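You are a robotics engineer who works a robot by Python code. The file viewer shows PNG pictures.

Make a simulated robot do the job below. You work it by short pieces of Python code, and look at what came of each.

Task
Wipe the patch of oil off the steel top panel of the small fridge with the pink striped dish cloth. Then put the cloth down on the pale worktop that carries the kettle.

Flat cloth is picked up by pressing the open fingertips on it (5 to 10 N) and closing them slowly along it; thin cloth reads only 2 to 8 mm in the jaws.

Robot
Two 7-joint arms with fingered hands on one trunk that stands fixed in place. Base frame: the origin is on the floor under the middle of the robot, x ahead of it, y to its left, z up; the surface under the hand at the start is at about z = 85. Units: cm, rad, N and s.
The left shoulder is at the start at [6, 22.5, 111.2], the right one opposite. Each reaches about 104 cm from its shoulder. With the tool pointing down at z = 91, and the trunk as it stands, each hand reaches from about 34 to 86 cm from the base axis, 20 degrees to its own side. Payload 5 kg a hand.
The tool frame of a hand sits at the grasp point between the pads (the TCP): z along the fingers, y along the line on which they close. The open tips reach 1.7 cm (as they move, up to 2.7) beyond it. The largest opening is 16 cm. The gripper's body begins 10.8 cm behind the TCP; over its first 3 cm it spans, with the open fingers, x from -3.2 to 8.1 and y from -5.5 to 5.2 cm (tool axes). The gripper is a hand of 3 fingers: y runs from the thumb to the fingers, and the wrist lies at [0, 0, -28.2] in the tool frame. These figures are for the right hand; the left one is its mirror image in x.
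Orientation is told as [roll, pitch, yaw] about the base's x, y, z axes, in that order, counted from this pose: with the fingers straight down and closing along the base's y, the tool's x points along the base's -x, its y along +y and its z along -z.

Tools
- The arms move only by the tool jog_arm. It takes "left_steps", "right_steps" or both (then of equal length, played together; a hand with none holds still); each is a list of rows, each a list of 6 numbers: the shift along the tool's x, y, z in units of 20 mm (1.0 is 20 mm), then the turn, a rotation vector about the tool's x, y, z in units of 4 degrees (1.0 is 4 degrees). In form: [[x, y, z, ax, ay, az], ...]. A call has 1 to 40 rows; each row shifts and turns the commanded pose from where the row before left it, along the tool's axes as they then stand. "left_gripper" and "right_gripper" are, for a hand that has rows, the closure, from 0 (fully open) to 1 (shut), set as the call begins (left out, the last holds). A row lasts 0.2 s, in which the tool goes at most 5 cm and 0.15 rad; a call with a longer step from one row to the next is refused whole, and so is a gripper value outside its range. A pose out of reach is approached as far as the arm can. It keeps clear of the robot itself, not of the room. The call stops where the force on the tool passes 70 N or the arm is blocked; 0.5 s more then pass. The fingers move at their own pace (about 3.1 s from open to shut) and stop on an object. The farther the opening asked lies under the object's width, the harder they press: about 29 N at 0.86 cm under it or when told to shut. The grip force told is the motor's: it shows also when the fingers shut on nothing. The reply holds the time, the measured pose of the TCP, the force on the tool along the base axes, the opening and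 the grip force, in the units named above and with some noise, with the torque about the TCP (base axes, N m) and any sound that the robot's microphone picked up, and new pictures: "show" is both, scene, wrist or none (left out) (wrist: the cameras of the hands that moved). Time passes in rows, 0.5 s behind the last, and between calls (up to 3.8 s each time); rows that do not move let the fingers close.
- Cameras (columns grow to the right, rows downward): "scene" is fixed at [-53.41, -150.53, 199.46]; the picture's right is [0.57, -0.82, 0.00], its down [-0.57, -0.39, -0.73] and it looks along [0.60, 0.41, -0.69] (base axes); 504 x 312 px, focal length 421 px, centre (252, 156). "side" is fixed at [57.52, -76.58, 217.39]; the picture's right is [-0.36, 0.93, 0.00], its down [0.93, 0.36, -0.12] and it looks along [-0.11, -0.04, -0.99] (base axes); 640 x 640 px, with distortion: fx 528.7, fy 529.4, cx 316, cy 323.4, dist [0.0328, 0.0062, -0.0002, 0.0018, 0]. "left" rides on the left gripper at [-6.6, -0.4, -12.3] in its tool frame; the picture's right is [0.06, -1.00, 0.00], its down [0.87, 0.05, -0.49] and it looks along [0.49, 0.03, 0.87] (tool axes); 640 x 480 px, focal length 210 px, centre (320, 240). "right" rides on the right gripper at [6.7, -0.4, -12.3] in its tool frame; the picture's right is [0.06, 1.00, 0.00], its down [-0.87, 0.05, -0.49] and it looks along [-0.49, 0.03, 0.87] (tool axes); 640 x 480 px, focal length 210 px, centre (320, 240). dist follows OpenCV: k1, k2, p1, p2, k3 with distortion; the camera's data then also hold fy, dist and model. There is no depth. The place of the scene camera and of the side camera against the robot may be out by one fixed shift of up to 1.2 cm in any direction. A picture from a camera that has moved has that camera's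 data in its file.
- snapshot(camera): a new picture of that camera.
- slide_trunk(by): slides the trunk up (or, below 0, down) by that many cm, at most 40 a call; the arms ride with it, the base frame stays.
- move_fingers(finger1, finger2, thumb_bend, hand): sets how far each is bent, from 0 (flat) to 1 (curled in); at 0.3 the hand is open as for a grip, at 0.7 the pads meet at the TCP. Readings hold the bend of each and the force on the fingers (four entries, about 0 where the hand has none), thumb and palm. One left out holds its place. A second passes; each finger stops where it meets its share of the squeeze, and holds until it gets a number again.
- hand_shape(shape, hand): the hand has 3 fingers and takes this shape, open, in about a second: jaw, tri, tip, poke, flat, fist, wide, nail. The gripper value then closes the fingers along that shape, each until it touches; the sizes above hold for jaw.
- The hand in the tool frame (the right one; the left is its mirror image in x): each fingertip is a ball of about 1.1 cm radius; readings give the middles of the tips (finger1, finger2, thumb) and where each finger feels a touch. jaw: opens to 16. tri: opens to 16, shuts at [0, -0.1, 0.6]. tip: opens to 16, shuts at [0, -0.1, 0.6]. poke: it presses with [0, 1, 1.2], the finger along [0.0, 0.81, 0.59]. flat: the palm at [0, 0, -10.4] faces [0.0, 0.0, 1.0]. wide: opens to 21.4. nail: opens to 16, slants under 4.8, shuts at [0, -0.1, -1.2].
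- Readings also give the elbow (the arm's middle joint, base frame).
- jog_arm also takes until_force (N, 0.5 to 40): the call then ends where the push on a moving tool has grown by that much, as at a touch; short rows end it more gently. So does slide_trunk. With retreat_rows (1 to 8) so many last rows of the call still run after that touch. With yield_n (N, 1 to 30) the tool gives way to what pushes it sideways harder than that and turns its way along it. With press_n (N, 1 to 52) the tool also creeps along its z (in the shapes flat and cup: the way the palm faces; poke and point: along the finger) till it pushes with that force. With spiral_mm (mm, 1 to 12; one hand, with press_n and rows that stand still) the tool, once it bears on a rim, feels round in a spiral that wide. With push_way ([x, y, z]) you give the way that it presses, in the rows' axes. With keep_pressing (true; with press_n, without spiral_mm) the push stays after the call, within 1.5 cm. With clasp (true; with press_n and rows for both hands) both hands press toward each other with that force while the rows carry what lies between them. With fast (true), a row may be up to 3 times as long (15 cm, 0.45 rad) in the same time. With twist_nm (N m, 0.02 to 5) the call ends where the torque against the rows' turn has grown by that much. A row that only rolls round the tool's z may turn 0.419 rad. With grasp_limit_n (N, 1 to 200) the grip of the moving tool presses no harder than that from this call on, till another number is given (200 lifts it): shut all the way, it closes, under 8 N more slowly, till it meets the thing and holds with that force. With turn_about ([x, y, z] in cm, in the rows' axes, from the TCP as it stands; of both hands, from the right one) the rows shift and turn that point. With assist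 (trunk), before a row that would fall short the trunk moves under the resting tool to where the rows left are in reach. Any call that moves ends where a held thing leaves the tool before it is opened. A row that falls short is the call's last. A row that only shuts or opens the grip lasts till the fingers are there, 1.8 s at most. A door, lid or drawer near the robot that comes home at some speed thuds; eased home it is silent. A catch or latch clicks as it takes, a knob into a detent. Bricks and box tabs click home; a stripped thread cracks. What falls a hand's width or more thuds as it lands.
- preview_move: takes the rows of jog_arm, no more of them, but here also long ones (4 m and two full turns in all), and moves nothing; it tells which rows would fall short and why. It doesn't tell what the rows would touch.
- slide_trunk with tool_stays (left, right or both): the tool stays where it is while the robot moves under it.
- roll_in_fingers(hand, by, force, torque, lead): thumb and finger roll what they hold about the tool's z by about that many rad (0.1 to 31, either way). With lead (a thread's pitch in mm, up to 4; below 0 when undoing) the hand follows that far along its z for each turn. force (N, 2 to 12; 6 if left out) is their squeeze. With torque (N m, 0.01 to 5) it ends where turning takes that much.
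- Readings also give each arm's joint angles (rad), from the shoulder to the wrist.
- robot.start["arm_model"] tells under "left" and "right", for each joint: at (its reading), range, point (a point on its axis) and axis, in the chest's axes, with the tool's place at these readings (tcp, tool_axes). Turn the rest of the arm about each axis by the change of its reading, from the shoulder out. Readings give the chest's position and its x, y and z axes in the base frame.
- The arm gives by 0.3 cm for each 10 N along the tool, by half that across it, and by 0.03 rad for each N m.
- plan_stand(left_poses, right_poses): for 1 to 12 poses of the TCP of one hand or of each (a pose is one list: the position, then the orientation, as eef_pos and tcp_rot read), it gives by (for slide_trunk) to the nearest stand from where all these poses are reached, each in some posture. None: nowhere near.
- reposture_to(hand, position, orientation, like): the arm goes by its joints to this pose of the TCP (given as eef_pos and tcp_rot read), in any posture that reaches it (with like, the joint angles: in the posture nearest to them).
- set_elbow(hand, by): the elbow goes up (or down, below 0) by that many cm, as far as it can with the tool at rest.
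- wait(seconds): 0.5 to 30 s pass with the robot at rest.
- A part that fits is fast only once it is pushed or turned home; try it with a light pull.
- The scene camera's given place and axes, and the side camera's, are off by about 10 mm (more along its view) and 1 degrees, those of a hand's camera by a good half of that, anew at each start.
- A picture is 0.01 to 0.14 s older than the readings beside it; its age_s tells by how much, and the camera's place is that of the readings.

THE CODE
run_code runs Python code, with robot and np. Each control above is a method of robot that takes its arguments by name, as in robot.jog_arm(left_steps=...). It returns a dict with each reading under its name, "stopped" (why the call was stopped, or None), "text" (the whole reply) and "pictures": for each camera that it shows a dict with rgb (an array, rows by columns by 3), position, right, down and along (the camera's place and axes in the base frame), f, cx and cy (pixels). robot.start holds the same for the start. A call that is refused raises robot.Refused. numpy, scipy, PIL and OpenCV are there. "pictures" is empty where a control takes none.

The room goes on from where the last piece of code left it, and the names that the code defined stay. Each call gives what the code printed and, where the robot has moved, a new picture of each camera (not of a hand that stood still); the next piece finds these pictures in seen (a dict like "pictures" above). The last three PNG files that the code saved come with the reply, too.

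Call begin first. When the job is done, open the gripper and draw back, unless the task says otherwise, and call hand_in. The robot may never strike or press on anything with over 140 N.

Request:
begin()

```text
The code runs in /workdir/runs/start0.
clock: 0.0
left_eef_pos: [52.84, -5.08, 112.69]
left_tcp_rot: [-0.001, 0.0, 0.002]
left_force: [-0.1, -0.6, 0.0]
left_ft_torque: [0.01, 0.03, -0.02]
left_opening: 16.01
left_finger_force: 0.1
left_shape: jaw
left_bend: [0.3, 0.3, 0.3]
left_finger forces: [0.1, 0.0, 0.0, 0.0, 0.1, 0.0]
left_fingertips: [[-1.46, 9.1, 0.58], [1.58, 9.05, 0.67], [0.04, -9.19, 0.58]]
left_joint angles: [-0.695, 0.602, -0.061, 1.442, -0.717, 1.574, 1.836]
left_elbow: [26.05, 17.57, 146.1]
right_eef_pos: [49.66, -56.47, 107.93]
right_tcp_rot: [0.002, 0.0, -0.002]
right_force: [-0.3, -0.3, -0.3]
right_ft_torque: [0.0, -0.04, -0.01]
right_opening: 16.0
right_finger_force: 0.1
right_shape: jaw
right_bend: [0.3, 0.3, 0.3]
right_finger forces: [0.0, 0.1, 0.0, 0.0, 0.1, 0.0]
right_fingertips: [[1.48, 8.96, 0.69], [-1.47, 9.02, 0.67], [-0.05, -9.22, 0.45]]
right_joint angles: [0.67, 0.265, 0.23, 1.497, -0.824, 1.485, -2.353]
right_elbow: [17.67, -43.13, 144.04]
trunk travel left (down, up): [-50.0, 9.0]
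chest position: [-0.05, 0.03, 111.17]
chest axes: [[1.0, -0.0002, -0.0001], [0.0002, 1.0, 0.0001], [0.0001, -0.0001, 1.0]]
at 0 s; pictures: scene, right, left, side
```

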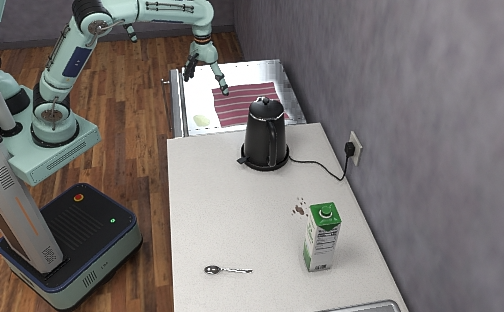

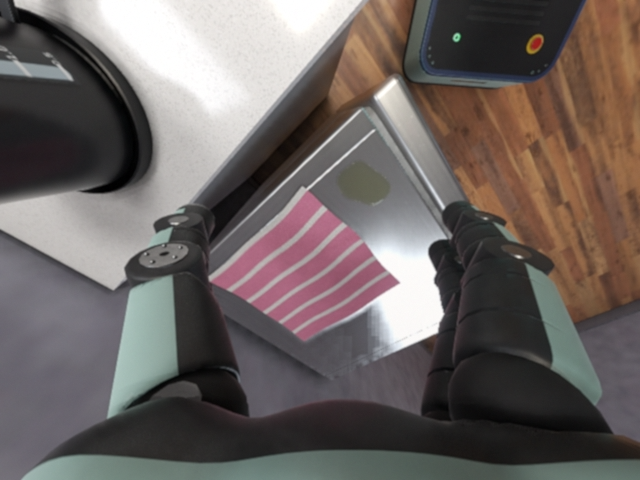

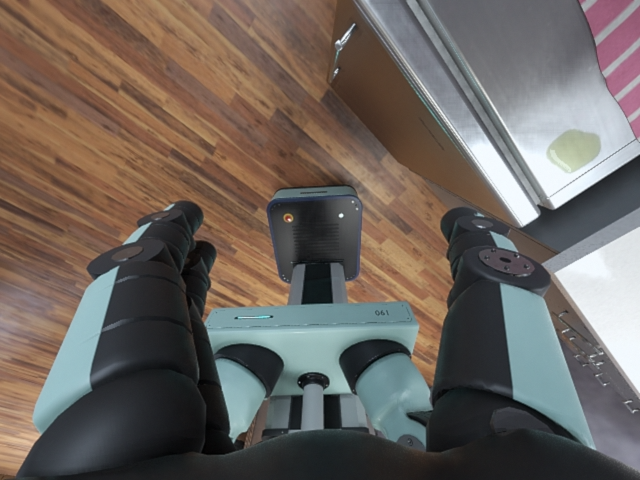

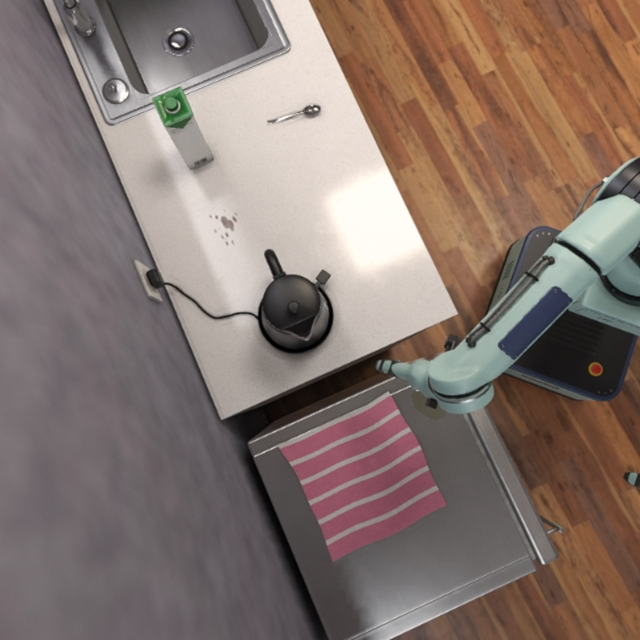

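```python
from PIL import Image
import cv2, json
print(robot.start.keys())
P=robot.start['pictures']
for k,v in P.items():
    print(k,{a:(b if a!='rgb' else b.shape) for a,b in v.items()})
def up(img,name,s=2,box=None):
    im=Image.fromarray(np.asarray(img).astype(np.uint8))
    if box: im=im.crop(box)
    im=im.resize((int(im.width*s),int(im.height*s)),Image.LANCZOS); im.save(name)
up(P['scene']['rgb'],'a.png',4,(140,30,380,200))
up(P['side']['rgb'],'b.png',3,(220,300,600,640))
up(P['right']['rgb'],'c.png',3,(180,50,500,400))
print(robot.start['arm_model'])
```

```text
dict_keys(['stopped', 'text', 'clock', 'left_eef_pos', 'left_tcp_rot', 'left_force', 'left_ft_torque', 'left_opening', 'left_finger_force', 'left_shape', 'left_bend', 'left_finger forces', 'left_fingertips', 'left_joint angles', 'left_elbow', 'right_eef_pos', 'right_tcp_rot', 'right_force', 'right_ft_torque', 'right_opening', 'right_finger_force', 'right_shape', 'right_bend', 'right_finger forces', 'right_fingertips', 'right_joint angles', 'right_elbow', 'trunk travel left (down, up)', 'chest position', 'chest axes', 'pictures', 'arm_model'])
scene {'position': array([ -53.41, -150.53,  199.46]), 'right': array([ 0.5686, -0.8226,  0.    ]), 'down': array([-0.5651, -0.3906, -0.7267]), 'along': array([ 0.5978,  0.4132, -0.687 ]), 'f': 420.9, 'cx': 252.0, 'cy': 156.0, 'age_s': 0.071, 'rgb': (312, 504, 3)}
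right {'position': array([ 43.03, -57.11, 120.46]), 'right': array([-6.130e-02,  9.981e-01,  4.000e-04]), 'down': array([0.869 , 0.0532, 0.4919]), 'along': array([ 0.4909,  0.0305, -0.8707]), 'f': 210.3, 'cx': 320.0, 'cy': 240.0, 'age_s': 0.035, 'rgb': (480, 640, 3)}
left {'position': array([ 59.57,  -5.33, 124.84]), 'right': array([-6.470e-02, -9.979e-01, -4.000e-04]), 'down': array([-0.8694,  0.0561,  0.491 ]), 'along': array([-0.4899,  0.0321, -0.8712]), 'f': 210.3, 'cx': 320.0, 'cy': 240.0, 'age_s': 0.022, 'rgb': (480, 640, 3)}
side {'position': array([ 57.52, -76.58, 217.39]), 'right': array([-0.3586,  0.9335,  0.    ]), 'down': array([ 0.9264,  0.3559, -0.1226]), 'along': array([-0.1144, -0.044 , -0.9925]), 'f': 528.7, 'cx': 316.0, 'cy': 323.4, 'fy': 529.4, 'dist': array([ 0.0328,  0.0062, -0.0002,  0.0018,  0.    ]), 'model': 'radial', 'age_s': 0.083, 'rgb': (640, 640, 3)}
{'left': {'at': [-0.69394, 0.60161, -0.06109, 1.44147, -0.71733, 1.57394, 1.83556], 'range': [[-2.25147, 2.25147], [-1.46608, 2.05949], [-2.56563, 2.56563], [0.03491, 2.56563], [-2.86234, 2.86234], [-2.86234, 2.86234], [-3.00197, 3.00197]], 'point': [[5.99, 16.64, -16.04], [5.99, 22.5, 0.01], [11.23, 21.81, 10.83], [26.08, 17.69, 34.67], [35.59, 10.49, 35.53], [52.94, -5.03, 29.59], [52.94, -5.04, 22.59]], 'axis': [[-0.0001, 0.343, 0.9393], [0.6396, 0.7221, -0.2637], [-0.4351, 0.0572, -0.8986], [0.5997, 0.7628, -0.2418], [-0.7221, 0.6461, 0.2473], [0.2265, 0.8359, 0.5001], [-0.0005, 0.0003, 1.0]], 'slides': [False, False, False, False, False, False, False], 'tcp': [52.95, -5.04, 1.41], 'tool_axes': [[-1.0, 0.0002, -0.0005], [0.0002, 1.0, -0.0003], [0.0005, -0.0003, -1.0]]}, 'right': {'at': [0.67108, 0.26442, 0.23073, 1.49662, -0.82362, 1.48528, -2.3534], 'range': [[-2.25147, 2.25147], [-1.46608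, 2.05949], [-2.56563, 2.56563], [0.03491, 2.56563], [-2.86234, 2.86234], [-2.86234, 2.86234], [-3.00197, 3.00197]], 'point': [[5.99, -16.61, -16.03], [5.99, -22.47, 0.01], [8.46, -28.29, 10.27], [17.63, -43.03, 32.73], [28.24, -48.53, 32.59], [49.65, -56.42, 25.05], [49.66, -56.42, 18.05]], 'axis': [[0.0001, 0.3428, -0.9394], [0.6218, 0.7357, 0.2685], [0.2047, -0.4835, 0.8511], [0.4324, 0.8247, 0.3646], [0.8909, -0.3284, -0.3138], [0.6117, 0.6136, -0.4993], [0.0008, 0.0007, -1.0]], 'slides': [False, False, False, False, False, False, False], 'tcp': [49.67, -56.4, -3.12], 'tool_axes': [[-1.0, 0.0013, -0.0008], [0.0013, 1.0, 0.0007], [0.0008, 0.0007, -1.0]]}}
at 0 s; pictures: a.png, b.png, c.png
```

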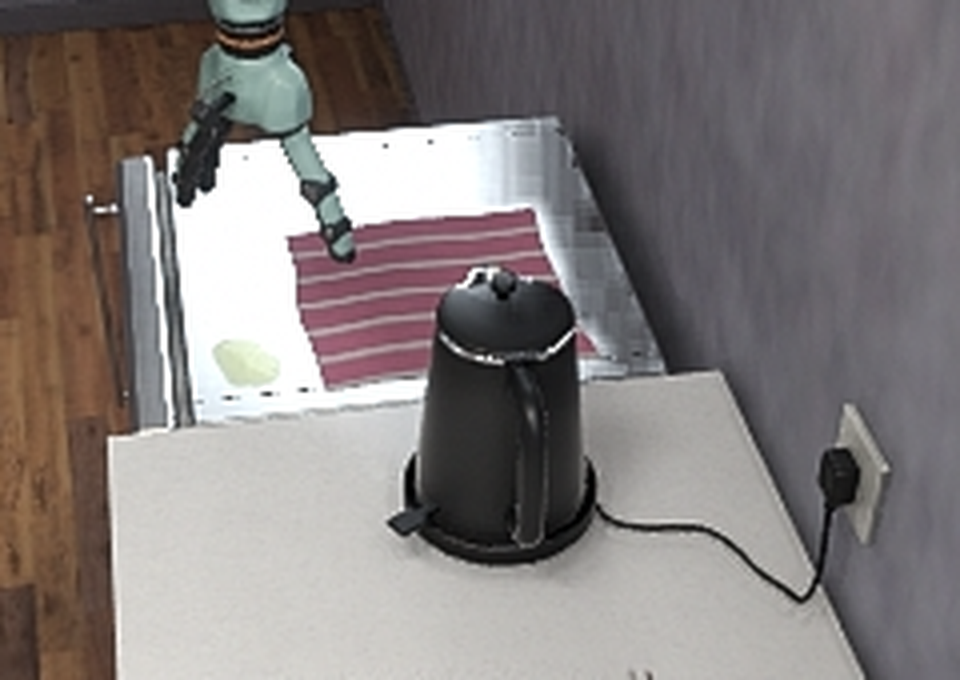

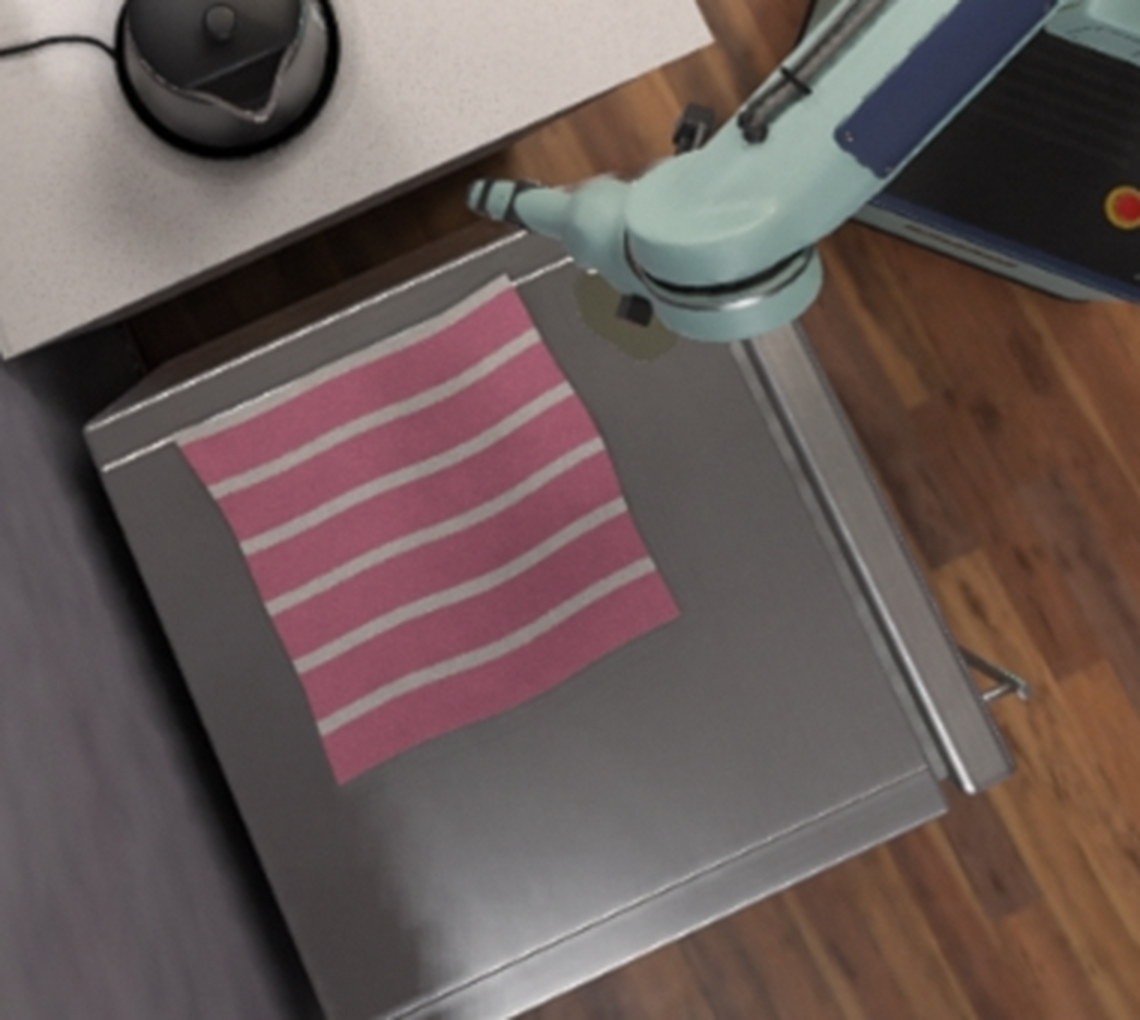

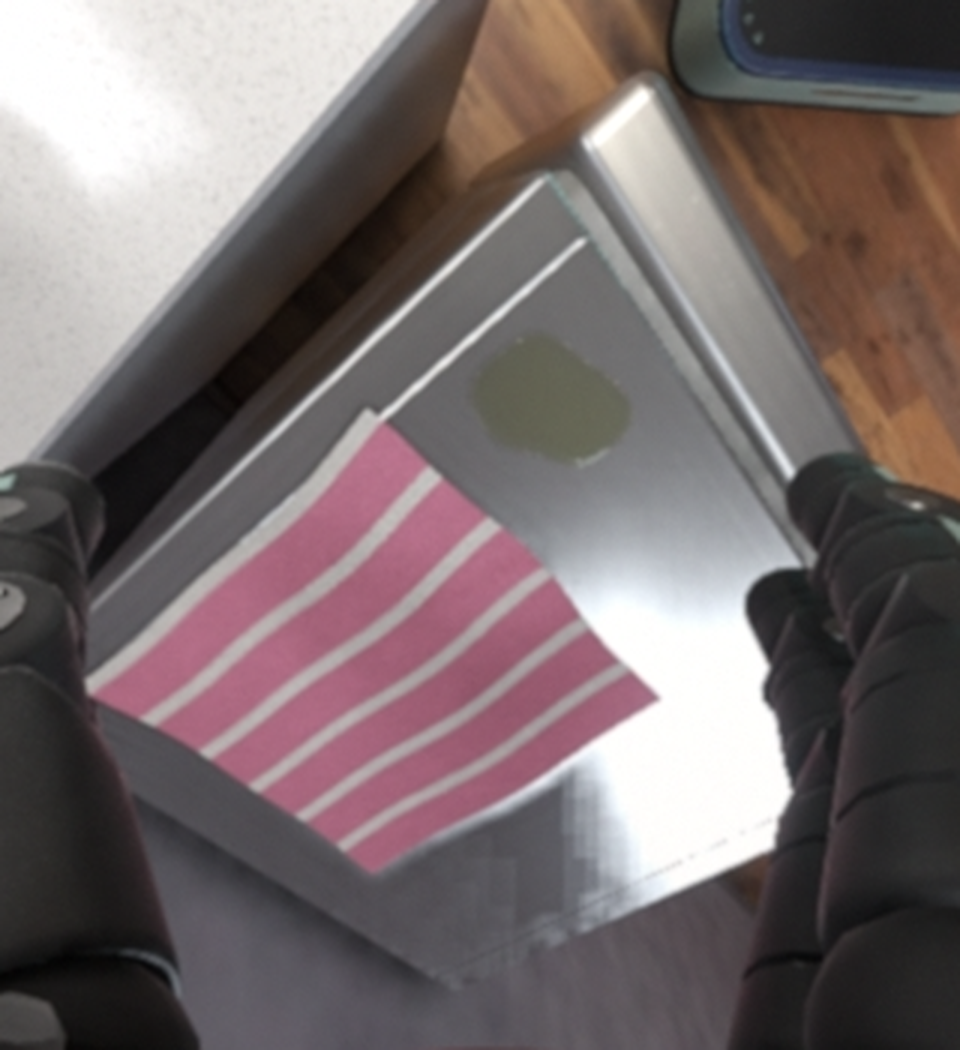

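```python
def ray(c,u,v):
    f=c['f']; fy=c.get('fy',f)
    if 'dist' in c and c['dist'] is not None:
        K=np.array([[f,0,c['cx']],[0,fy,c['cy']],[0,0,1.]])
        x,y=cv2.undistortPoints(np.array([[[u,v]]],float),K,np.array(c['dist'],float))[0,0]
    else:
        x=(u-c['cx'])/f;y=(v-c['cy'])/fy
    d=np.array(c['along'])+x*np.array(c['right'])+y*np.array(c['down'])
    return np.array(c['position'],float),d/np.linalg.norm(d)
def onz(c,u,v,z):
    o,d=ray(c,u,v); return o+d*(z-o[2])/d[2]
def tri(*obs):
    A=np.zeros((3,3));b=np.zeros(3);rs=[]
    for c,u,v in obs:
        o,d=ray(c,u,v);M=np.eye(3)-np.outer(d,d);A+=M;b+=M@o;rs.append((o,M))
    p=np.linalg.solve(A,b)
    return p.round(1),[round(float(np.linalg.norm(M@(p-o))),2) for o,M in rs]
def proj(c,p):
    q=np.array(p,float)-np.array(c['position']);x=q@c['right']/(q@c['along']);y=q@c['down']/(q@c['along'])
    if 'dist' in c and c['dist'] is not None:
        k1,k2,p1,p2,k3=c['dist'];r2=x*x+y*y;s=1+k1*r2+k2*r2*r2
        x,y=x*s+2*p1*x*y+p2*(r2+2*x*x),y*s+p1*(r2+2*y*y)+2*p2*x*y
    return np.array([c['cx']+c['f']*x,c['cy']+c.get('fy',c['f'])*y])
S=P['scene'];D=P['side'];R=P['right'];L=P['left']
sc=lambda u,v:(S,140+u/4,30+v/4)
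sd=lambda u,v:(D,220+u/3,300+v/3)
rt=lambda u,v:(R,180+u/3,50+v/3)
print('cloth A (near oil)',tri(sc(327,390),sd(506,275),rt(368,408)))
print('cloth B',tri(sc(288,237),sd(680,613),rt(660,698)))
print('cloth C',tri(sc(533,208),sd(340,783),rt(374,874)))
print('cloth D',tri(sc(600,355),sd(176,442),rt(86,686)))
print('oil',tri(sc(246,362),rt(551,398),(L,574,150)))
print('worktop corner wall',tri(sc(721,372),sd(5,360),(R,114,290)))
print('worktop corner front',tri(sc(108,437),sd(712,41)))
for z in (83,85,87):
    print(z,[onz(*rt(*p),z).round(1) for p in [(368,408),(660,698),(374,874),(86,686),(551,398),(586,240),(550,176)]])
    print(z,[onz(*sd(*p),z).round(1) for p in [(506,275),(680,613),(340,783),(176,442)]])
    print(z,onz(L,574,150,z))
```

```text
cloth A (near oil) (array([ 52.6, -60. ,  85.1]), [1.3, 1.0, 0.59])
cloth B (array([ 72.6, -38.4,  85.2]), [1.61, 1.11, 0.52])
cloth C (array([ 94.9, -58.7,  84.4]), [1.53, 1.09, 0.7])
cloth D (array([ 75.1, -80.5,  84. ]), [1.27, 1.01, 0.52])
oil (array([ 52.2, -49.8,  84.5]), [0.77, 0.86, 0.12])
worktop corner wall (array([ 73.5, -95.6,  89.8]), [1.24, 1.27, 0.56])
worktop corner front (array([ 29.2, -52.1,  91.5]), [0.83, 0.83])
83 [array([ 53.3, -59.6,  83. ]), array([ 74.3, -36.6,  83. ]), array([ 97.1, -58.1,  83. ]), array([ 75.8, -80.5,  83. ]), array([ 52. , -48.8,  83. ]), array([ 43.7, -48.3,  83. ]), array([ 41. , -50.7,  83. ])]
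83 [array([ 51.6, -59.3,  83. ]), array([ 72.1, -36.8,  83. ]), array([ 94.4, -58. ,  83. ]), array([ 74.3, -80.1,  83. ])]
83 [ 51.99045476 -51.63161182  83.        ]
85 [array([ 52.7, -59.4,  85. ]), array([ 72.7, -37.7,  85. ]), array([ 94.2, -58. ,  85. ]), array([ 74.1, -79.3,  85. ]), array([ 51.5, -49.2,  85. ]), array([ 43.7, -48.8,  85. ]), array([ 41.1, -51. ,  85. ])]
85 [array([ 51.7, -59.5,  85. ]), array([ 71.9, -37.4,  85. ]), array([ 93.8, -58.3,  85. ]), array([ 74., -80.,  85.])]
85 [ 52.35276572 -49.41834166  85.        ]
87 [array([ 52.2, -59.3,  87. ]), array([ 71. , -38.8,  87. ]), array([ 91.3, -58. ,  87. ]), array([ 72.3, -78. ,  87. ]), array([ 51.1, -49.7,  87. ]), array([ 43.6, -49.2,  87. ]), array([ 41.2, -51.3,  87. ])]
87 [array([ 51.8, -59.8,  87. ]), array([ 71.7, -38. ,  87. ]), array([ 93.3, -58.6,  87. ]), array([ 73.8, -80. ,  87. ])]
87 [ 52.71507668 -47.20507149  87.        ]
at 0 s; pictures: none, as the robot has not moved
```

```python
def projN(c,Pn):
    q=Pn-np.array(c['position']);w=q@np.array(c['along']);x=q@np.array(c['right'])/w;y=q@np.array(c['down'])/w
    if 'dist' in c and c['dist'] is not None:
        k1,k2,p1,p2,k3=c['dist'];r2=x*x+y*y;s=1+k1*r2+k2*r2*r2
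        x,y=x*s+2*p1*x*y+p2*(r2+2*x*x),y*s+p1*(r2+2*y*y)+2*p2*x*y
    U=c['cx']+c['f']*x;V=c['cy']+c.get('fy',c['f'])*y
    U[w<=0]=-1
    return U,V
def ortho(c,z,x0,x1,y0,y1,s=10,grid=10):
    # picture: x up, y left
    xs=x1-np.arange(int((x1-x0)*s))/s; ys=y1-np.arange(int((y1-y0)*s))/s
    X,Y=np.meshgrid(xs,ys,indexing='ij')
    U,V=projN(c,np.stack([X,Y,np.full_like(X,z)],-1))
    im=cv2.remap(np.ascontiguousarray(np.asarray(c['rgb']).astype(np.uint8)),U.astype(np.float32),V.astype(np.float32),cv2.INTER_CUBIC)
    if grid:
        ov=im.copy()
        for x in range(int(np.ceil(x0/grid)*grid),int(x1)+1,grid):
            r=int((x1-x)*s);cv2.line(ov,(0,r),(im.shape[1],r),(0,255,255),1);cv2.putText(im,str(x),(2,r-2),0,0.45,(255,255,0),1);cv2.putText(ov,str(x),(2,r-2),0,0.45,(255,255,0),1)
        for y in range(int(np.ceil(y0/grid)*grid),int(y1)+1,grid):
            r=int((y1-y)*s);cv2.line(ov,(r,0),(r,im.shape[0]),(0,255,255),1);cv2.putText(im,str(y),(r+2,12),0,0.45,(255,255,0),1);cv2.putText(ov,str(y),(r+2,12),0,0.45,(255,255,0),1)
        im=cv2.addWeighted(im,0.7,ov,0.3,0)
    return im
Image.fromarray(ortho(D,91,-20,90,-145,-40,8)).save('a.png')
Image.fromarray(ortho(R,85,30,110,-95,-10,10)).save('b.png')
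Image.fromarray(ortho(L,85,30,110,-95,-10,10)).save('c.png')
print('kettle knob',tri((D,293.5,307),sc(503,280)))
print('carton cap',tri((D,172,103),(S,326,211)))
print('spoon',tri((D,312,110),(S,212,269)))
print('stain',tri((D,227,223),(S,299,209)))
```

```text
kettle knob (array([ 44.8, -87.2, 115.2]), [0.94, 0.94])
carton cap (array([  14.1, -126.1,  114.1]), [0.91, 0.91])
spoon (array([  -6.1, -102.9,   92.2]), [0.73, 0.73])
stain (array([  28.1, -112.1,   91.4]), [0.76, 0.76])
at 0 s; pictures: a.png, b.png, c.png
```

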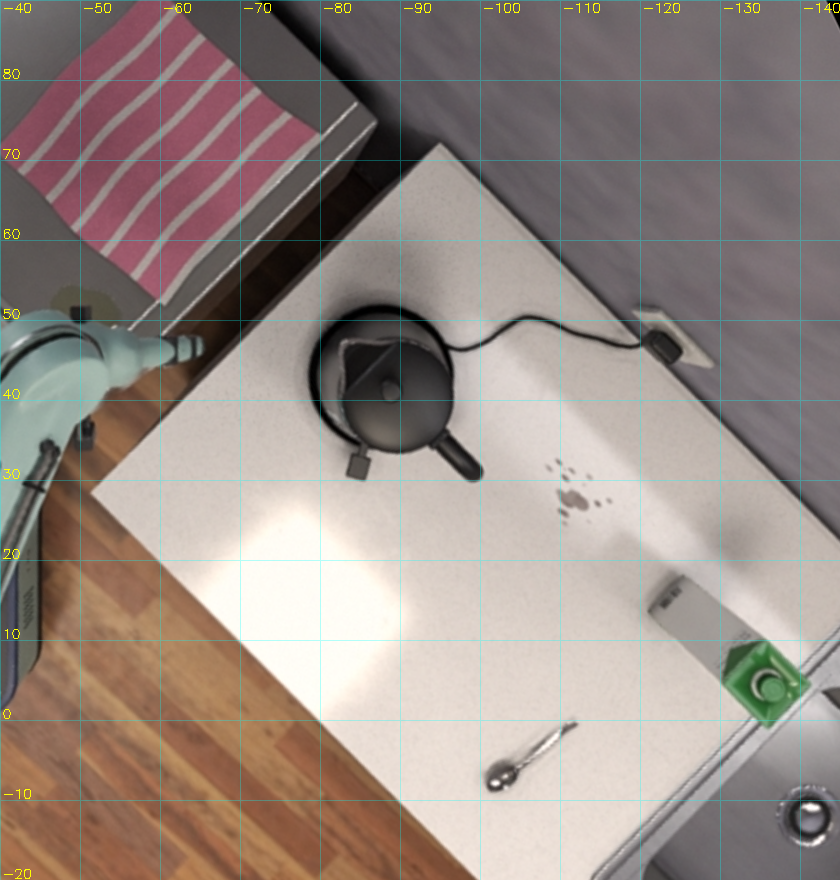

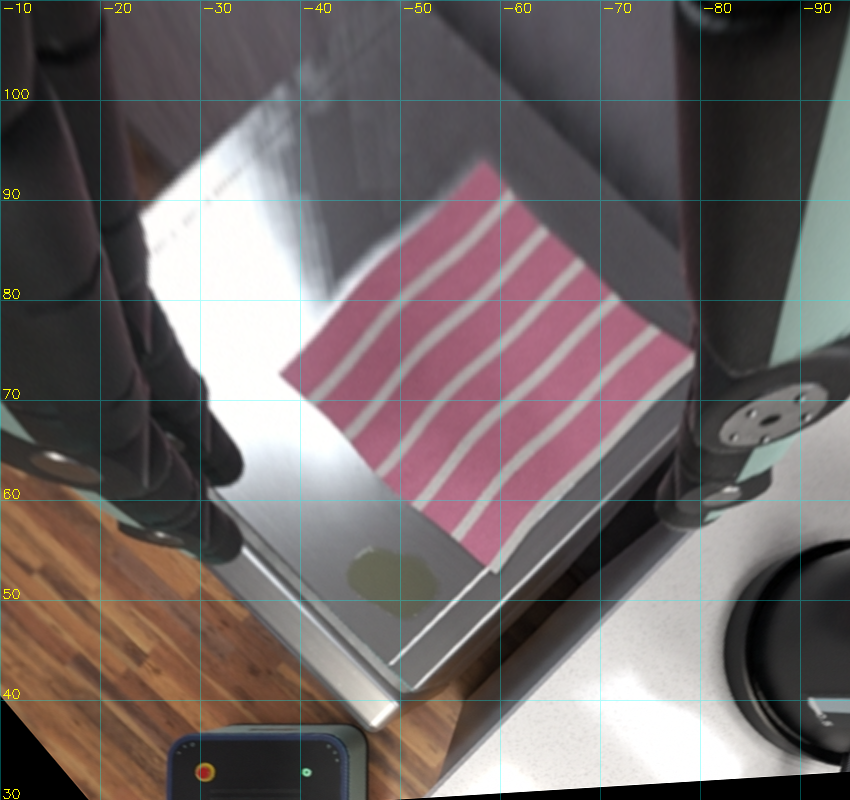

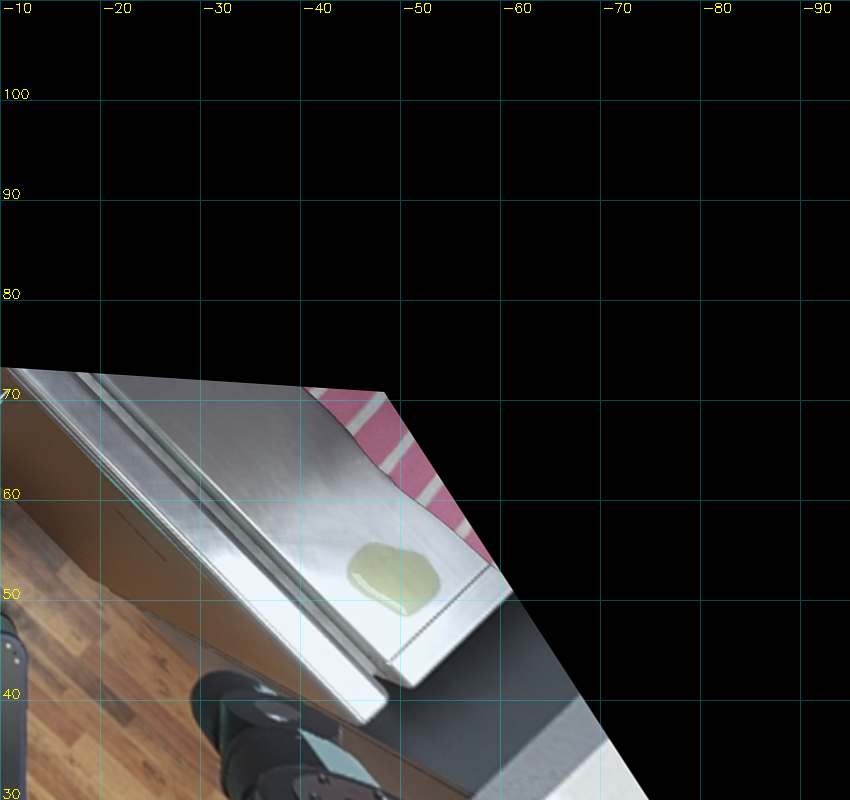

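```python
from scipy.spatial.transform import Rotation as Rot
R0=np.diag([-1.,1,-1])
def Rm(rpy): return Rot.from_euler('xyz',rpy).as_matrix()@R0
st=dict(robot.start)
def upd(r):
    st.update({k:v for k,v in r.items() if k!='pictures'}); return r
def pose(h): return np.array(st[h+'_eef_pos'],float),Rm(st[h+'_tcp_rot'])
def rows_between(p0,Ra,p1,Rb,step=2.5,astep=0.1,n=None):
    p0=np.array(p0,float);p1=np.array(p1,float)
    rv=Rot.from_matrix(Ra.T@Rb).as_rotvec()
    if n is None: n=max(1,int(np.ceil(max(np.linalg.norm(p1-p0)/step,np.linalg.norm(rv)/astep))))
    rows=[];Rc=Ra.copy()
    for i in range(n):
        d=Rc.T@((p1-p0)/n)
        rows.append([float(a) for a in list(d/2)+list(rv/n/np.radians(4))])
        Rc=Rc@Rot.from_rotvec(rv/n).as_matrix()
    return rows
def path_rows(h,wps,step=2.5,astep=0.1):
    p,Ra=pose(h);rows=[]
    for q,rpy in wps:
        Rb=Ra if rpy is None else Rm(rpy)
        rows+=rows_between(p,Ra,q,Rb,step,astep);p=np.array(q,float);Ra=Rb
    return rows
def brief(r,h='right'):
    print('t',r.get('clock'),'stop',r.get('stopped'),'pos',r.get(h+'_eef_pos'),'rot',r.get(h+'_tcp_rot'),'F',r.get(h+'_force'),'open',r.get(h+'_opening'),'grip',r.get(h+'_finger_force'),'ff',r.get(h+'_finger forces'))
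def go(h,wps,step=2.5,astep=0.1,**kw):
    rows=path_rows(h,wps,step,astep)
    for i in range(0,len(rows),40):
        r=upd(robot.jog_arm(**{h+'_steps':rows[i:i+40]},**kw)); brief(r,h)
        if r['stopped']: break
    return r
YAW=np.radians(-44)
uu=np.array([np.cos(YAW),np.sin(YAW),0]);vv=np.array([-np.sin(YAW),np.cos(YAW),0])
for tgt in [(73,-58.7),(71,-57),(69,-55.3)]:
    r=robot.preview_move(right_steps=path_rows('right',[((*tgt,104),(0,0,YAW)),((*tgt,86),None)],step=5,astep=0.15))
    print(tgt,r['text'])
r=robot.preview_move(right_steps=path_rows('right',[((45,-52,122),(0,0,YAW)),((20,-62,122),None),((15,-90,122),None),((15,-90,94),None)],step=5,astep=0.15))
print(r['text'])
```

```text
(73, -58.7) right hand would fall short: row 6 (row 6: the arm is stretched; short by 3.6 cm and 0.105 rad; the last pose is in reach with the trunk moved by 5.0 cm; with assist the robot looks for a place from which the rows are in reach)
right fingertips at the last pose, as now bent (base frame): [[78.2, -51.1, 85.4], [80.4, -53.2, 85.4], [66.7, -65.3, 85.6]]
(71, -57) right hand would fall short: row 6 (row 6: the arm is stretched; short by 0.6 cm and 0.017 rad; another posture of the arm reaches the last pose; with assist the robot looks for a place from which the rows are in reach)
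right fingertips at the last pose, as now bent (base frame): [[76.2, -49.4, 85.4], [78.4, -51.5, 85.4], [64.7, -63.6, 85.6]]
(69, -55.3) every row is in reach
right fingertips at the last pose, as now bent (base frame): [[74.2, -47.7, 85.4], [76.4, -49.8, 85.4], [62.6, -61.9, 85.6]]
right hand would fall short: row 18 (row 18: joint 7 at its end (1 is at the shoulder); short by 4.4 cm and 0.0 rad; another posture of the arm reaches the last pose; with assist the robot looks for a place from which the rows are in reach)
right fingertips at the last pose, as now bent (base frame): [[20.2, -82.5, 93.4], [22.4, -84.6, 93.4], [8.7, -96.6, 93.6]]
at 0 s; pictures: scene, side
```

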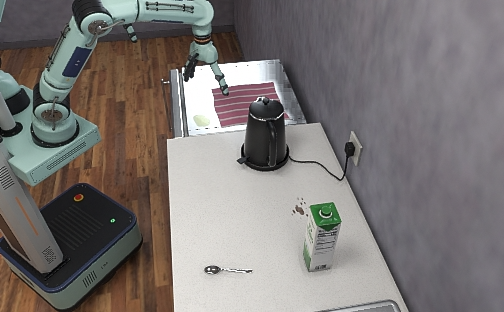

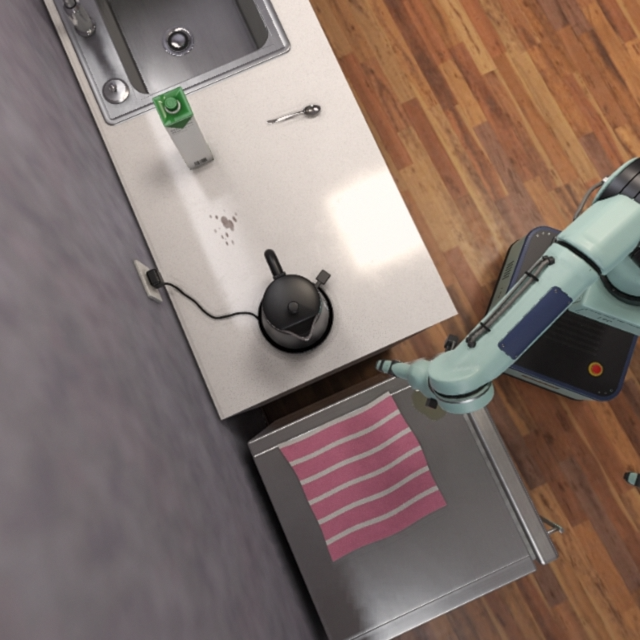

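```python
r=go('right',[((58,-52,107),(0,0,YAW/2)),((69,-55.3,98),(0,0,YAW))],step=2.0,astep=0.08)
print(r['text'])
```

```text
t 3.1 stop None pos [69.06, -55.33, 98.05] rot [-0.002, 0.002, -0.77] F [-0.1, -0.3, 0.1] open 16.01 grip 0.0 ff [0.1, 0.0, 0.0, 0.0, 0.0, 0.1]
clock: 3.1
left_eef_pos: [52.84, -5.1, 112.68]
left_tcp_rot: [-0.001, 0.0, 0.002]
left_force: [0.1, -0.7, -0.1]
left_ft_torque: [-0.01, -0.03, -0.01]
left_opening: 16.01
left_finger_force: 0.0
left_shape: jaw
left_bend: [0.3, 0.3, 0.3]
left_finger forces: [0.0, 0.1, 0.0, 0.1, 0.0, 0.0]
left_fingertips: [[-1.46, 9.1, 0.58], [1.58, 9.05, 0.67], [0.04, -9.19, 0.58]]
left_joint angles: [-0.695, 0.602, -0.061, 1.442, -0.717, 1.574, 1.836]
left_elbow: [26.02, 17.6, 145.78]
right_eef_pos: [69.06, -55.33, 98.05]
right_tcp_rot: [-0.002, 0.002, -0.77]
right_force: [-0.1, -0.3, 0.1]
right_ft_torque: [-0.02, 0.0, -0.01]
right_opening: 16.01
right_finger_force: 0.0
right_shape: jaw
right_bend: [0.3, 0.3, 0.3]
right_finger forces: [0.1, 0.0, 0.0, 0.0, 0.0, 0.1]
right_fingertips: [[1.43, 9.03, 0.66], [-1.49, 8.99, 0.57], [-0.05, -9.22, 0.45]]
right_joint angles: [0.421, 0.848, 0.094, 0.787, -0.913, 1.677, -1.623]
right_elbow: [36.3, -42.75, 129.11]
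right joints allow a turn about the tool's z of: [4.887, -1.396]
trunk travel left (down, up): [-50.0, 9.0]
chest position: [-0.06, 0.03, 111.17]
chest axes: [[1.0, 0.0, 0.0], [0.0, 1.0, 0.0001], [0.0, -0.0001, 1.0]]
at 3 s; pictures: scene, right, side
```

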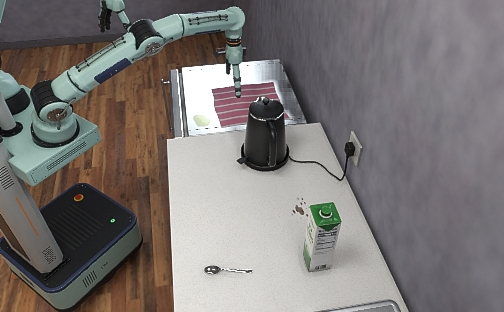

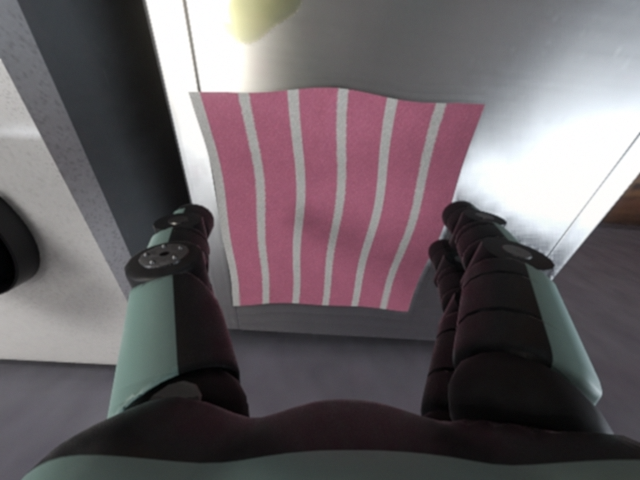

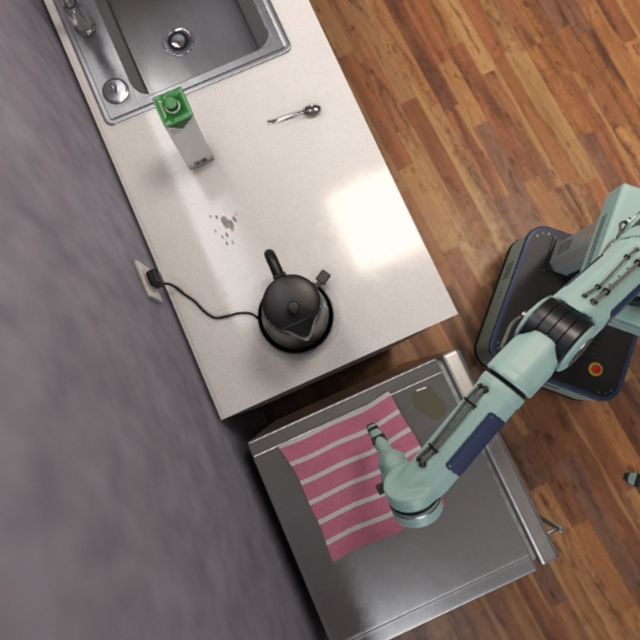

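```python
ref_side=seen['side'];ref_scene=seen['scene'];R1=seen['right']
r=go('right',[((69,-55.3,89.5),(0,0,YAW))],step=1.5,until_force=5)
r=upd(robot.jog_arm(right_steps=[[0,0,0.1,0,0,0]]*22,until_force=4));brief(r)
print(r['text'])
```

```text
t 7.0 stop None pos [68.94, -55.31, 89.56] rot [-0.004, 0.002, -0.768] F [0.0, 0.3, 0.0] open 16.01 grip 0.0 ff [0.0, 0.0, 0.0, 0.0, 0.0, 0.1]
t 10.9 stop stopped in row 17 (right hand): the force on the tool changed by as much as was asked; the commanded pose now lies on the row's line, as far along as the tool got pos [69.18, -55.28, 86.78] rot [0.003, 0.001, -0.766] F [0.3, 0.5, 1.8] open 16.0 grip 0.0 ff [0.0, 0.1, 0.1, 0.1, 0.0, 0.1]
clock: 10.9
left_eef_pos: [52.84, -5.08, 112.67]
left_tcp_rot: [-0.001, 0.0, 0.002]
left_force: [-0.5, 0.5, -1.2]
left_ft_torque: [0.01, -0.01, 0.01]
left_opening: 16.01
left_finger_force: 0.0
left_shape: jaw
left_bend: [0.3, 0.3, 0.3]
left_finger forces: [0.0, 0.0, 0.0, 0.1, 0.0, 0.0]
left_fingertips: [[-1.46, 9.1, 0.58], [1.58, 9.05, 0.67], [0.04, -9.19, 0.58]]
left_joint angles: [-0.695, 0.602, -0.061, 1.442, -0.717, 1.574, 1.836]
left_elbow: [26.02, 17.6, 145.78]
right_eef_pos: [69.18, -55.28, 86.78]
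right_tcp_rot: [0.003, 0.001, -0.766]
right_force: [0.3, 0.5, 1.8]
right_ft_torque: [0.02, -0.02, 0.02]
right_opening: 16.0
right_finger_force: 0.0
right_shape: jaw
right_bend: [0.3, 0.3, 0.3]
right_finger forces: [0.0, 0.1, 0.1, 0.1, 0.0, 0.1]
right_fingertips: [[1.43, 9.03, 0.66], [-1.57, 9.11, 0.58], [-0.05, -9.22, 0.45]]
right_joint angles: [0.487, 0.935, 0.115, 0.918, -0.841, 1.391, -1.473]
right_elbow: [36.88, -44.48, 125.01]
right joints allow a turn about the tool's z of: [5.411, -1.571]
trunk travel left (down, up): [-50.0, 9.0]
chest position: [-0.06, 0.04, 111.17]
chest axes: [[1.0, 0.0, 0.0], [0.0, 1.0, 0.0], [0.0, 0.0, 1.0]]
stopped in row 17 (right hand): the force on the tool changed by as much as was asked; the commanded pose now lies on the row's line, as far along as the tool got
at 11 s; pictures: scene, right, side
```

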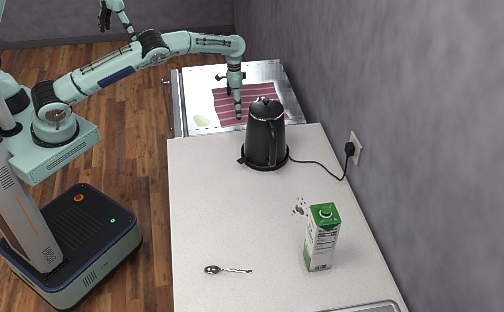

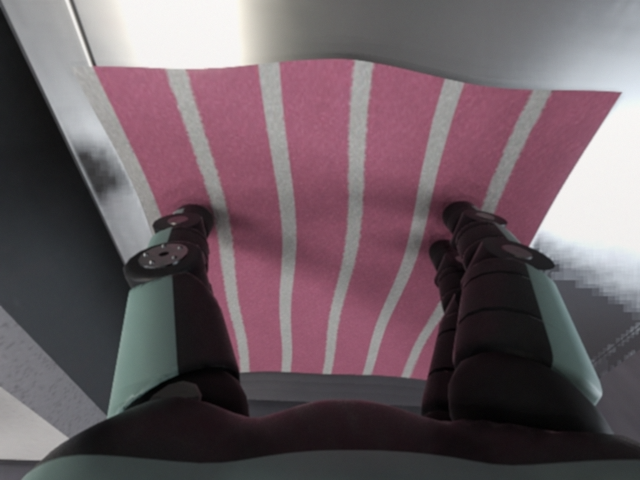

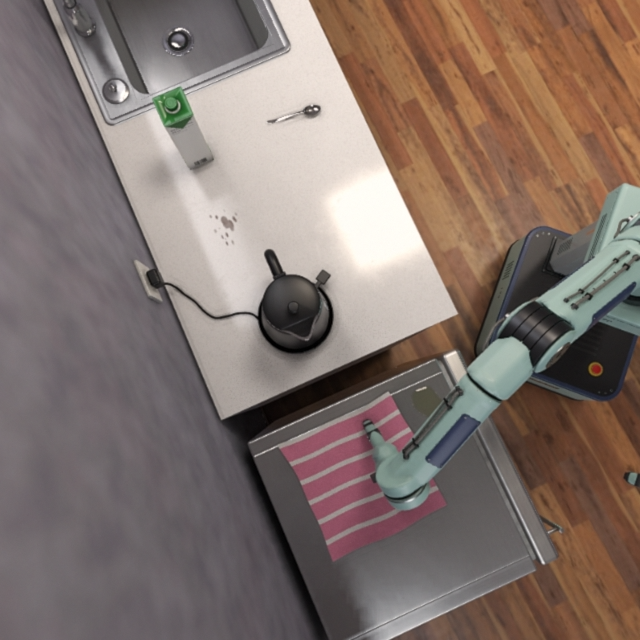

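```python
Z=[0,0,0,0,0,0]
r=upd(robot.jog_arm(right_steps=[Z]*6,press_n=7));brief(r)
for g in (0.1,0.2,0.3,0.4,0.5):
    r=upd(robot.jog_arm(right_steps=[Z]*5,press_n=7,right_gripper=g));brief(r);print('   ',r['right_fingertips'])
    if r['stopped']: break
```

```text
t 12.6 stop None pos [69.09, -55.2, 86.66] rot [0.004, 0.0, -0.766] F [-0.5, 1.1, 8.1] open 16.0 grip 0.1 ff [0.0, 0.0, 0.0, 0.1, 0.3, 0.0]
t 14.1 stop None pos [69.08, -55.2, 86.95] rot [0.003, -0.003, -0.767] F [1.0, -0.3, 6.6] open 11.94 grip 3.7 ff [0.0, 0.0, 0.0, 0.0, 0.1, 0.0]
    [[1.5, 6.78, 0.82], [-1.53, 6.78, 0.85], [0.02, -6.67, 0.72]]
t 16.4 stop None pos [69.12, -55.1, 86.89] rot [0.003, -0.003, -0.767] F [-0.4, -1.2, 9.3] open 12.57 grip 5.9 ff [0.0, 0.0, 0.0, 0.0, 0.1, 0.0]
    [[1.5, 7.09, 0.72], [-1.5, 7.07, 0.79], [0.0, -6.96, 0.65]]
t 18.2 stop None pos [69.17, -55.13, 86.81] rot [0.006, -0.004, -0.768] F [0.3, 0.7, 8.5] open 5.47 grip 1.2 ff [0.0, 0.0, 0.0, 0.1, 0.0, 0.0]
    [[1.5, 3.72, 0.68], [-1.51, 3.81, 0.61], [-0.01, -3.68, 0.41]]
t 20.3 stop None pos [69.19, -55.15, 86.76] rot [0.006, -0.002, -0.768] F [1.3, 0.1, 5.9] open 4.95 grip 2.9 ff [0.0, 0.0, 0.0, 0.0, 0.0, 0.1]
    [[1.44, 3.52, 0.47], [-1.51, 3.46, 0.45], [0.0, -3.14, 0.41]]
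t 22.5 stop None pos [69.13, -55.14, 86.76] rot [0.004, -0.002, -0.768] F [-0.3, 0.9, 6.3] open 4.48 grip 1.3 ff [0.0, 0.1, 0.0, 0.0, 0.1, 0.1]
    [[1.51, 3.03, 0.47], [-1.53, 3.1, 0.52], [0.0, -3.14, 0.41]]
at 23 s; pictures: scene, right, side
```

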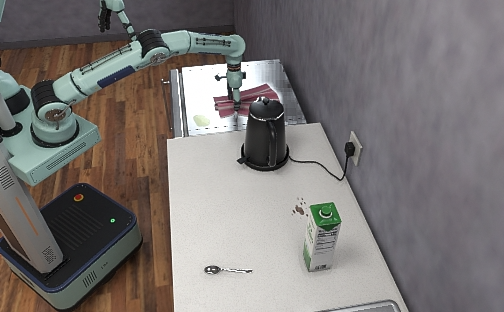

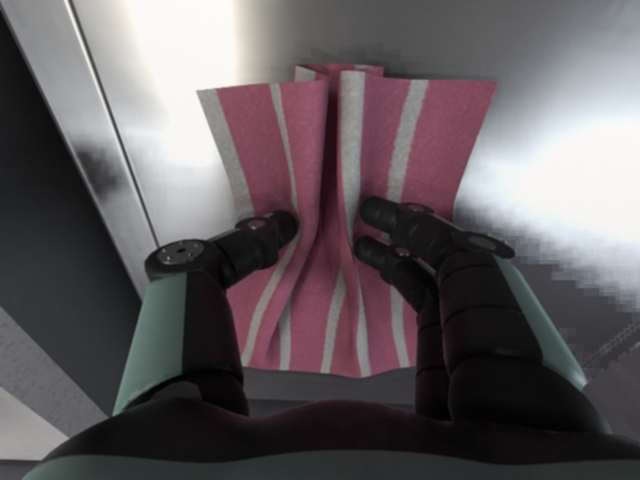

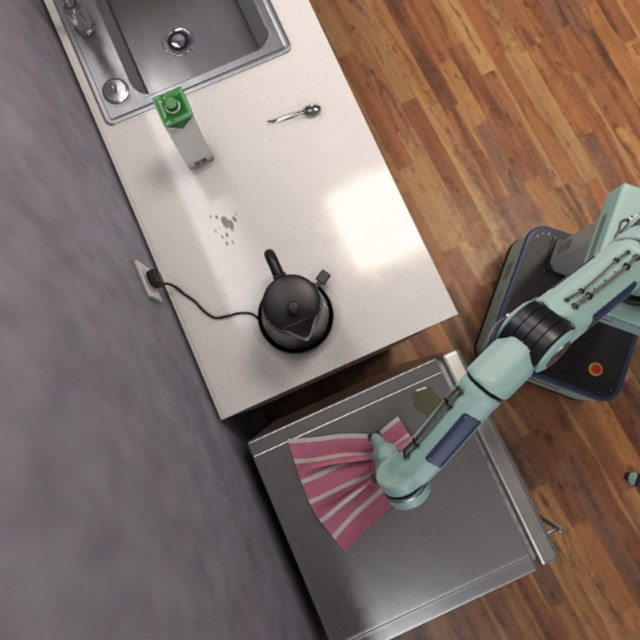

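```python
for g in (0.75,0.85,1.0):
    r=upd(robot.jog_arm(right_steps=[Z]*6,press_n=6,right_gripper=g));brief(r);print('   ',r['right_fingertips'])
    if r['stopped']: break
print(r['text'])
```

```text
t 24.5 stop None pos [69.09, -55.32, 86.87] rot [0.002, -0.002, -0.767] F [0.2, 0.4, 6.4] open 3.17 grip 1.2 ff [0.0, 0.0, 0.1, 0.0, 0.1, 0.0]
    [[1.49, 2.41, 0.49], [-1.47, 2.35, 0.52], [-0.08, -2.61, 0.41]]
t 26.2 stop None pos [69.07, -55.34, 86.82] rot [0.004, -0.002, -0.767] F [0.6, -0.1, 6.9] open 1.11 grip 1.3 ff [0.1, 0.0, 0.0, 0.0, 0.0, 0.1]
    [[1.48, 1.21, 0.49], [-1.5, 1.19, 0.51], [-0.07, -1.39, 0.3]]
t 27.9 stop None pos [69.07, -55.25, 86.52] rot [0.004, -0.004, -0.767] F [0.8, 0.6, 4.9] open 0.83 grip 29.2 ff [0.0, 0.0, 0.0, 0.0, 0.1, 0.0]
    [[1.58, 0.74, 0.37], [-1.4, 0.87, 0.41], [0.02, -1.01, 0.22]]
clock: 27.9
left_eef_pos: [52.82, -5.08, 112.69]
left_tcp_rot: [-0.001, 0.0, 0.002]
left_force: [0.2, 0.3, 0.5]
left_mean force: [-0.06, 0.05, -0.05]
left_ft_torque: [0.01, 0.02, -0.03]
left_opening: 16.01
left_finger_force: 0.1
left_shape: jaw
left_bend: [0.3, 0.3, 0.3]
left_finger forces: [0.0, 0.0, 0.1, 0.0, 0.0, 0.0]
left_fingertips: [[-1.46, 9.1, 0.58], [1.58, 9.05, 0.67], [0.04, -9.19, 0.58]]
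left_joint angles: [-0.695, 0.602, -0.061, 1.442, -0.717, 1.574, 1.836]
left_elbow: [26.17, 17.57, 145.8]
right_eef_pos: [69.07, -55.25, 86.52]
right_tcp_rot: [0.004, -0.004, -0.767]
right_force: [0.8, 0.6, 4.9]
right_mean force: [0.55, 0.01, 5.17]
right_ft_torque: [0.04, -0.03, 0.0]
right_opening: 0.83
right_finger_force: 29.2
right_shape: jaw
right_bend: [0.71, 0.71, 0.69]
right_finger forces: [0.0, 0.0, 0.0, 0.0, 0.1, 0.0]
right_fingertips: [[1.58, 0.74, 0.37], [-1.4, 0.87, 0.41], [0.02, -1.01, 0.22]]
right_joint angles: [0.487, 0.934, 0.113, 0.925, -0.836, 1.379, -1.47]
right_elbow: [36.95, -44.43, 125.21]
right joints allow a turn about the tool's z of: [5.411, -1.571]
trunk travel left (down, up): [-50.0, 9.0]
chest position: [-0.07, 0.05, 111.17]
chest axes: [[1.0, -0.0001, 0.0001], [0.0001, 1.0, -0.0001], [-0.0001, 0.0001, 1.0]]
at 28 s; pictures: scene, right, side
```

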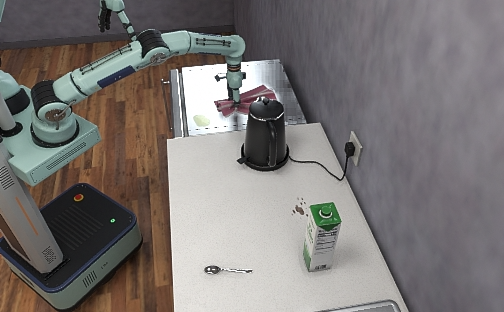

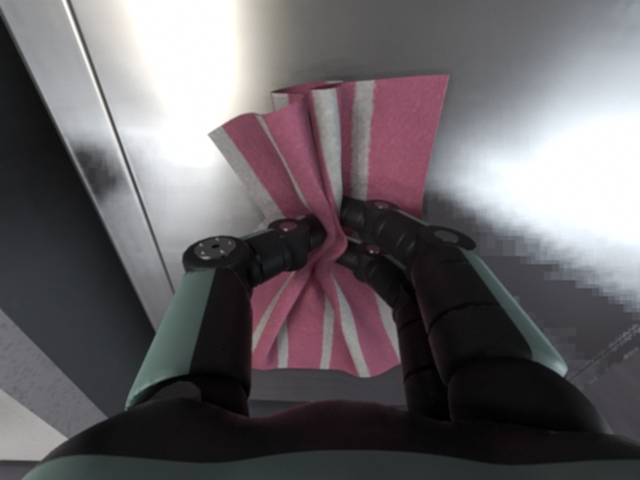

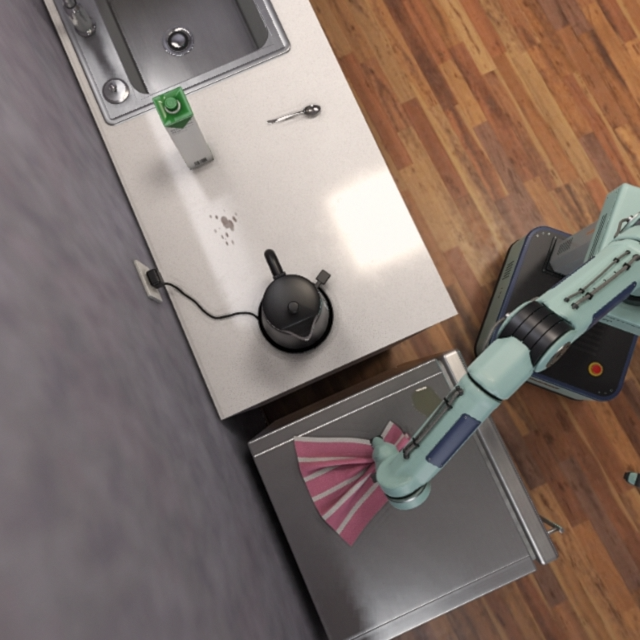

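```python
r=go('right',[((69.07,-55.25,91),(0,0,YAW))],step=0.7)
O=np.array([43.7,-48.8,0])
def uv(p): d=np.array(p,float)-O; return np.array([d@uu,d@vv])
def W(u,v,z): p=O+u*uu+v*vv; p[2]=z; return p
def orthoF(c,z=85,u0=-10,u1=30,v0=-10,v1=30,s=20,grid=5):
    us=u1-np.arange(int((u1-u0)*s))/s; vs=v1-np.arange(int((v1-v0)*s))/s
    Uu,Vv=np.meshgrid(us,vs,indexing='ij')
    Pn=O+Uu[...,None]*uu+Vv[...,None]*vv;Pn[...,2]=z
    U,V=projN(c,Pn)
    im=cv2.remap(np.ascontiguousarray(np.asarray(c['rgb']).astype(np.uint8)),U.astype(np.float32),V.astype(np.float32),cv2.INTER_CUBIC)
    if grid:
        ov=im.copy()
        for x in range(int(np.ceil(u0/grid)*grid),int(u1)+1,grid):
            k=int((u1-x)*s);cv2.line(ov,(0,k),(im.shape[1],k),(0,255,255),1)
            for I in (im,ov): cv2.putText(I,'u%d'%x,(2,k-2),0,0.45,(255,0,0),1)
        for y in range(int(np.ceil(v0/grid)*grid),int(v1)+1,grid):
            k=int((v1-y)*s);cv2.line(ov,(k,0),(k,im.shape[0]),(0,255,255),1)
            for I in (im,ov): cv2.putText(I,'v%d'%y,(k+2,12),0,0.45,(255,0,0),1)
        im=cv2.addWeighted(im,0.7,ov,0.3,0)
    return im
Image.fromarray(np.hstack([orthoF(c,u1=20,v1=20,s=16) for c in (R,L,ref_side)])).save('a.png')
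```

```text
t 29.7 stop None pos [68.93, -55.25, 90.74] rot [0.001, -0.001, -0.766] F [0.1, 0.3, 0.9] open 0.66 grip 29.5 ff [0.0, 0.0, 0.0, 0.0, 0.1, 0.0]
at 30 s; pictures: scene, right, side, a.png
```

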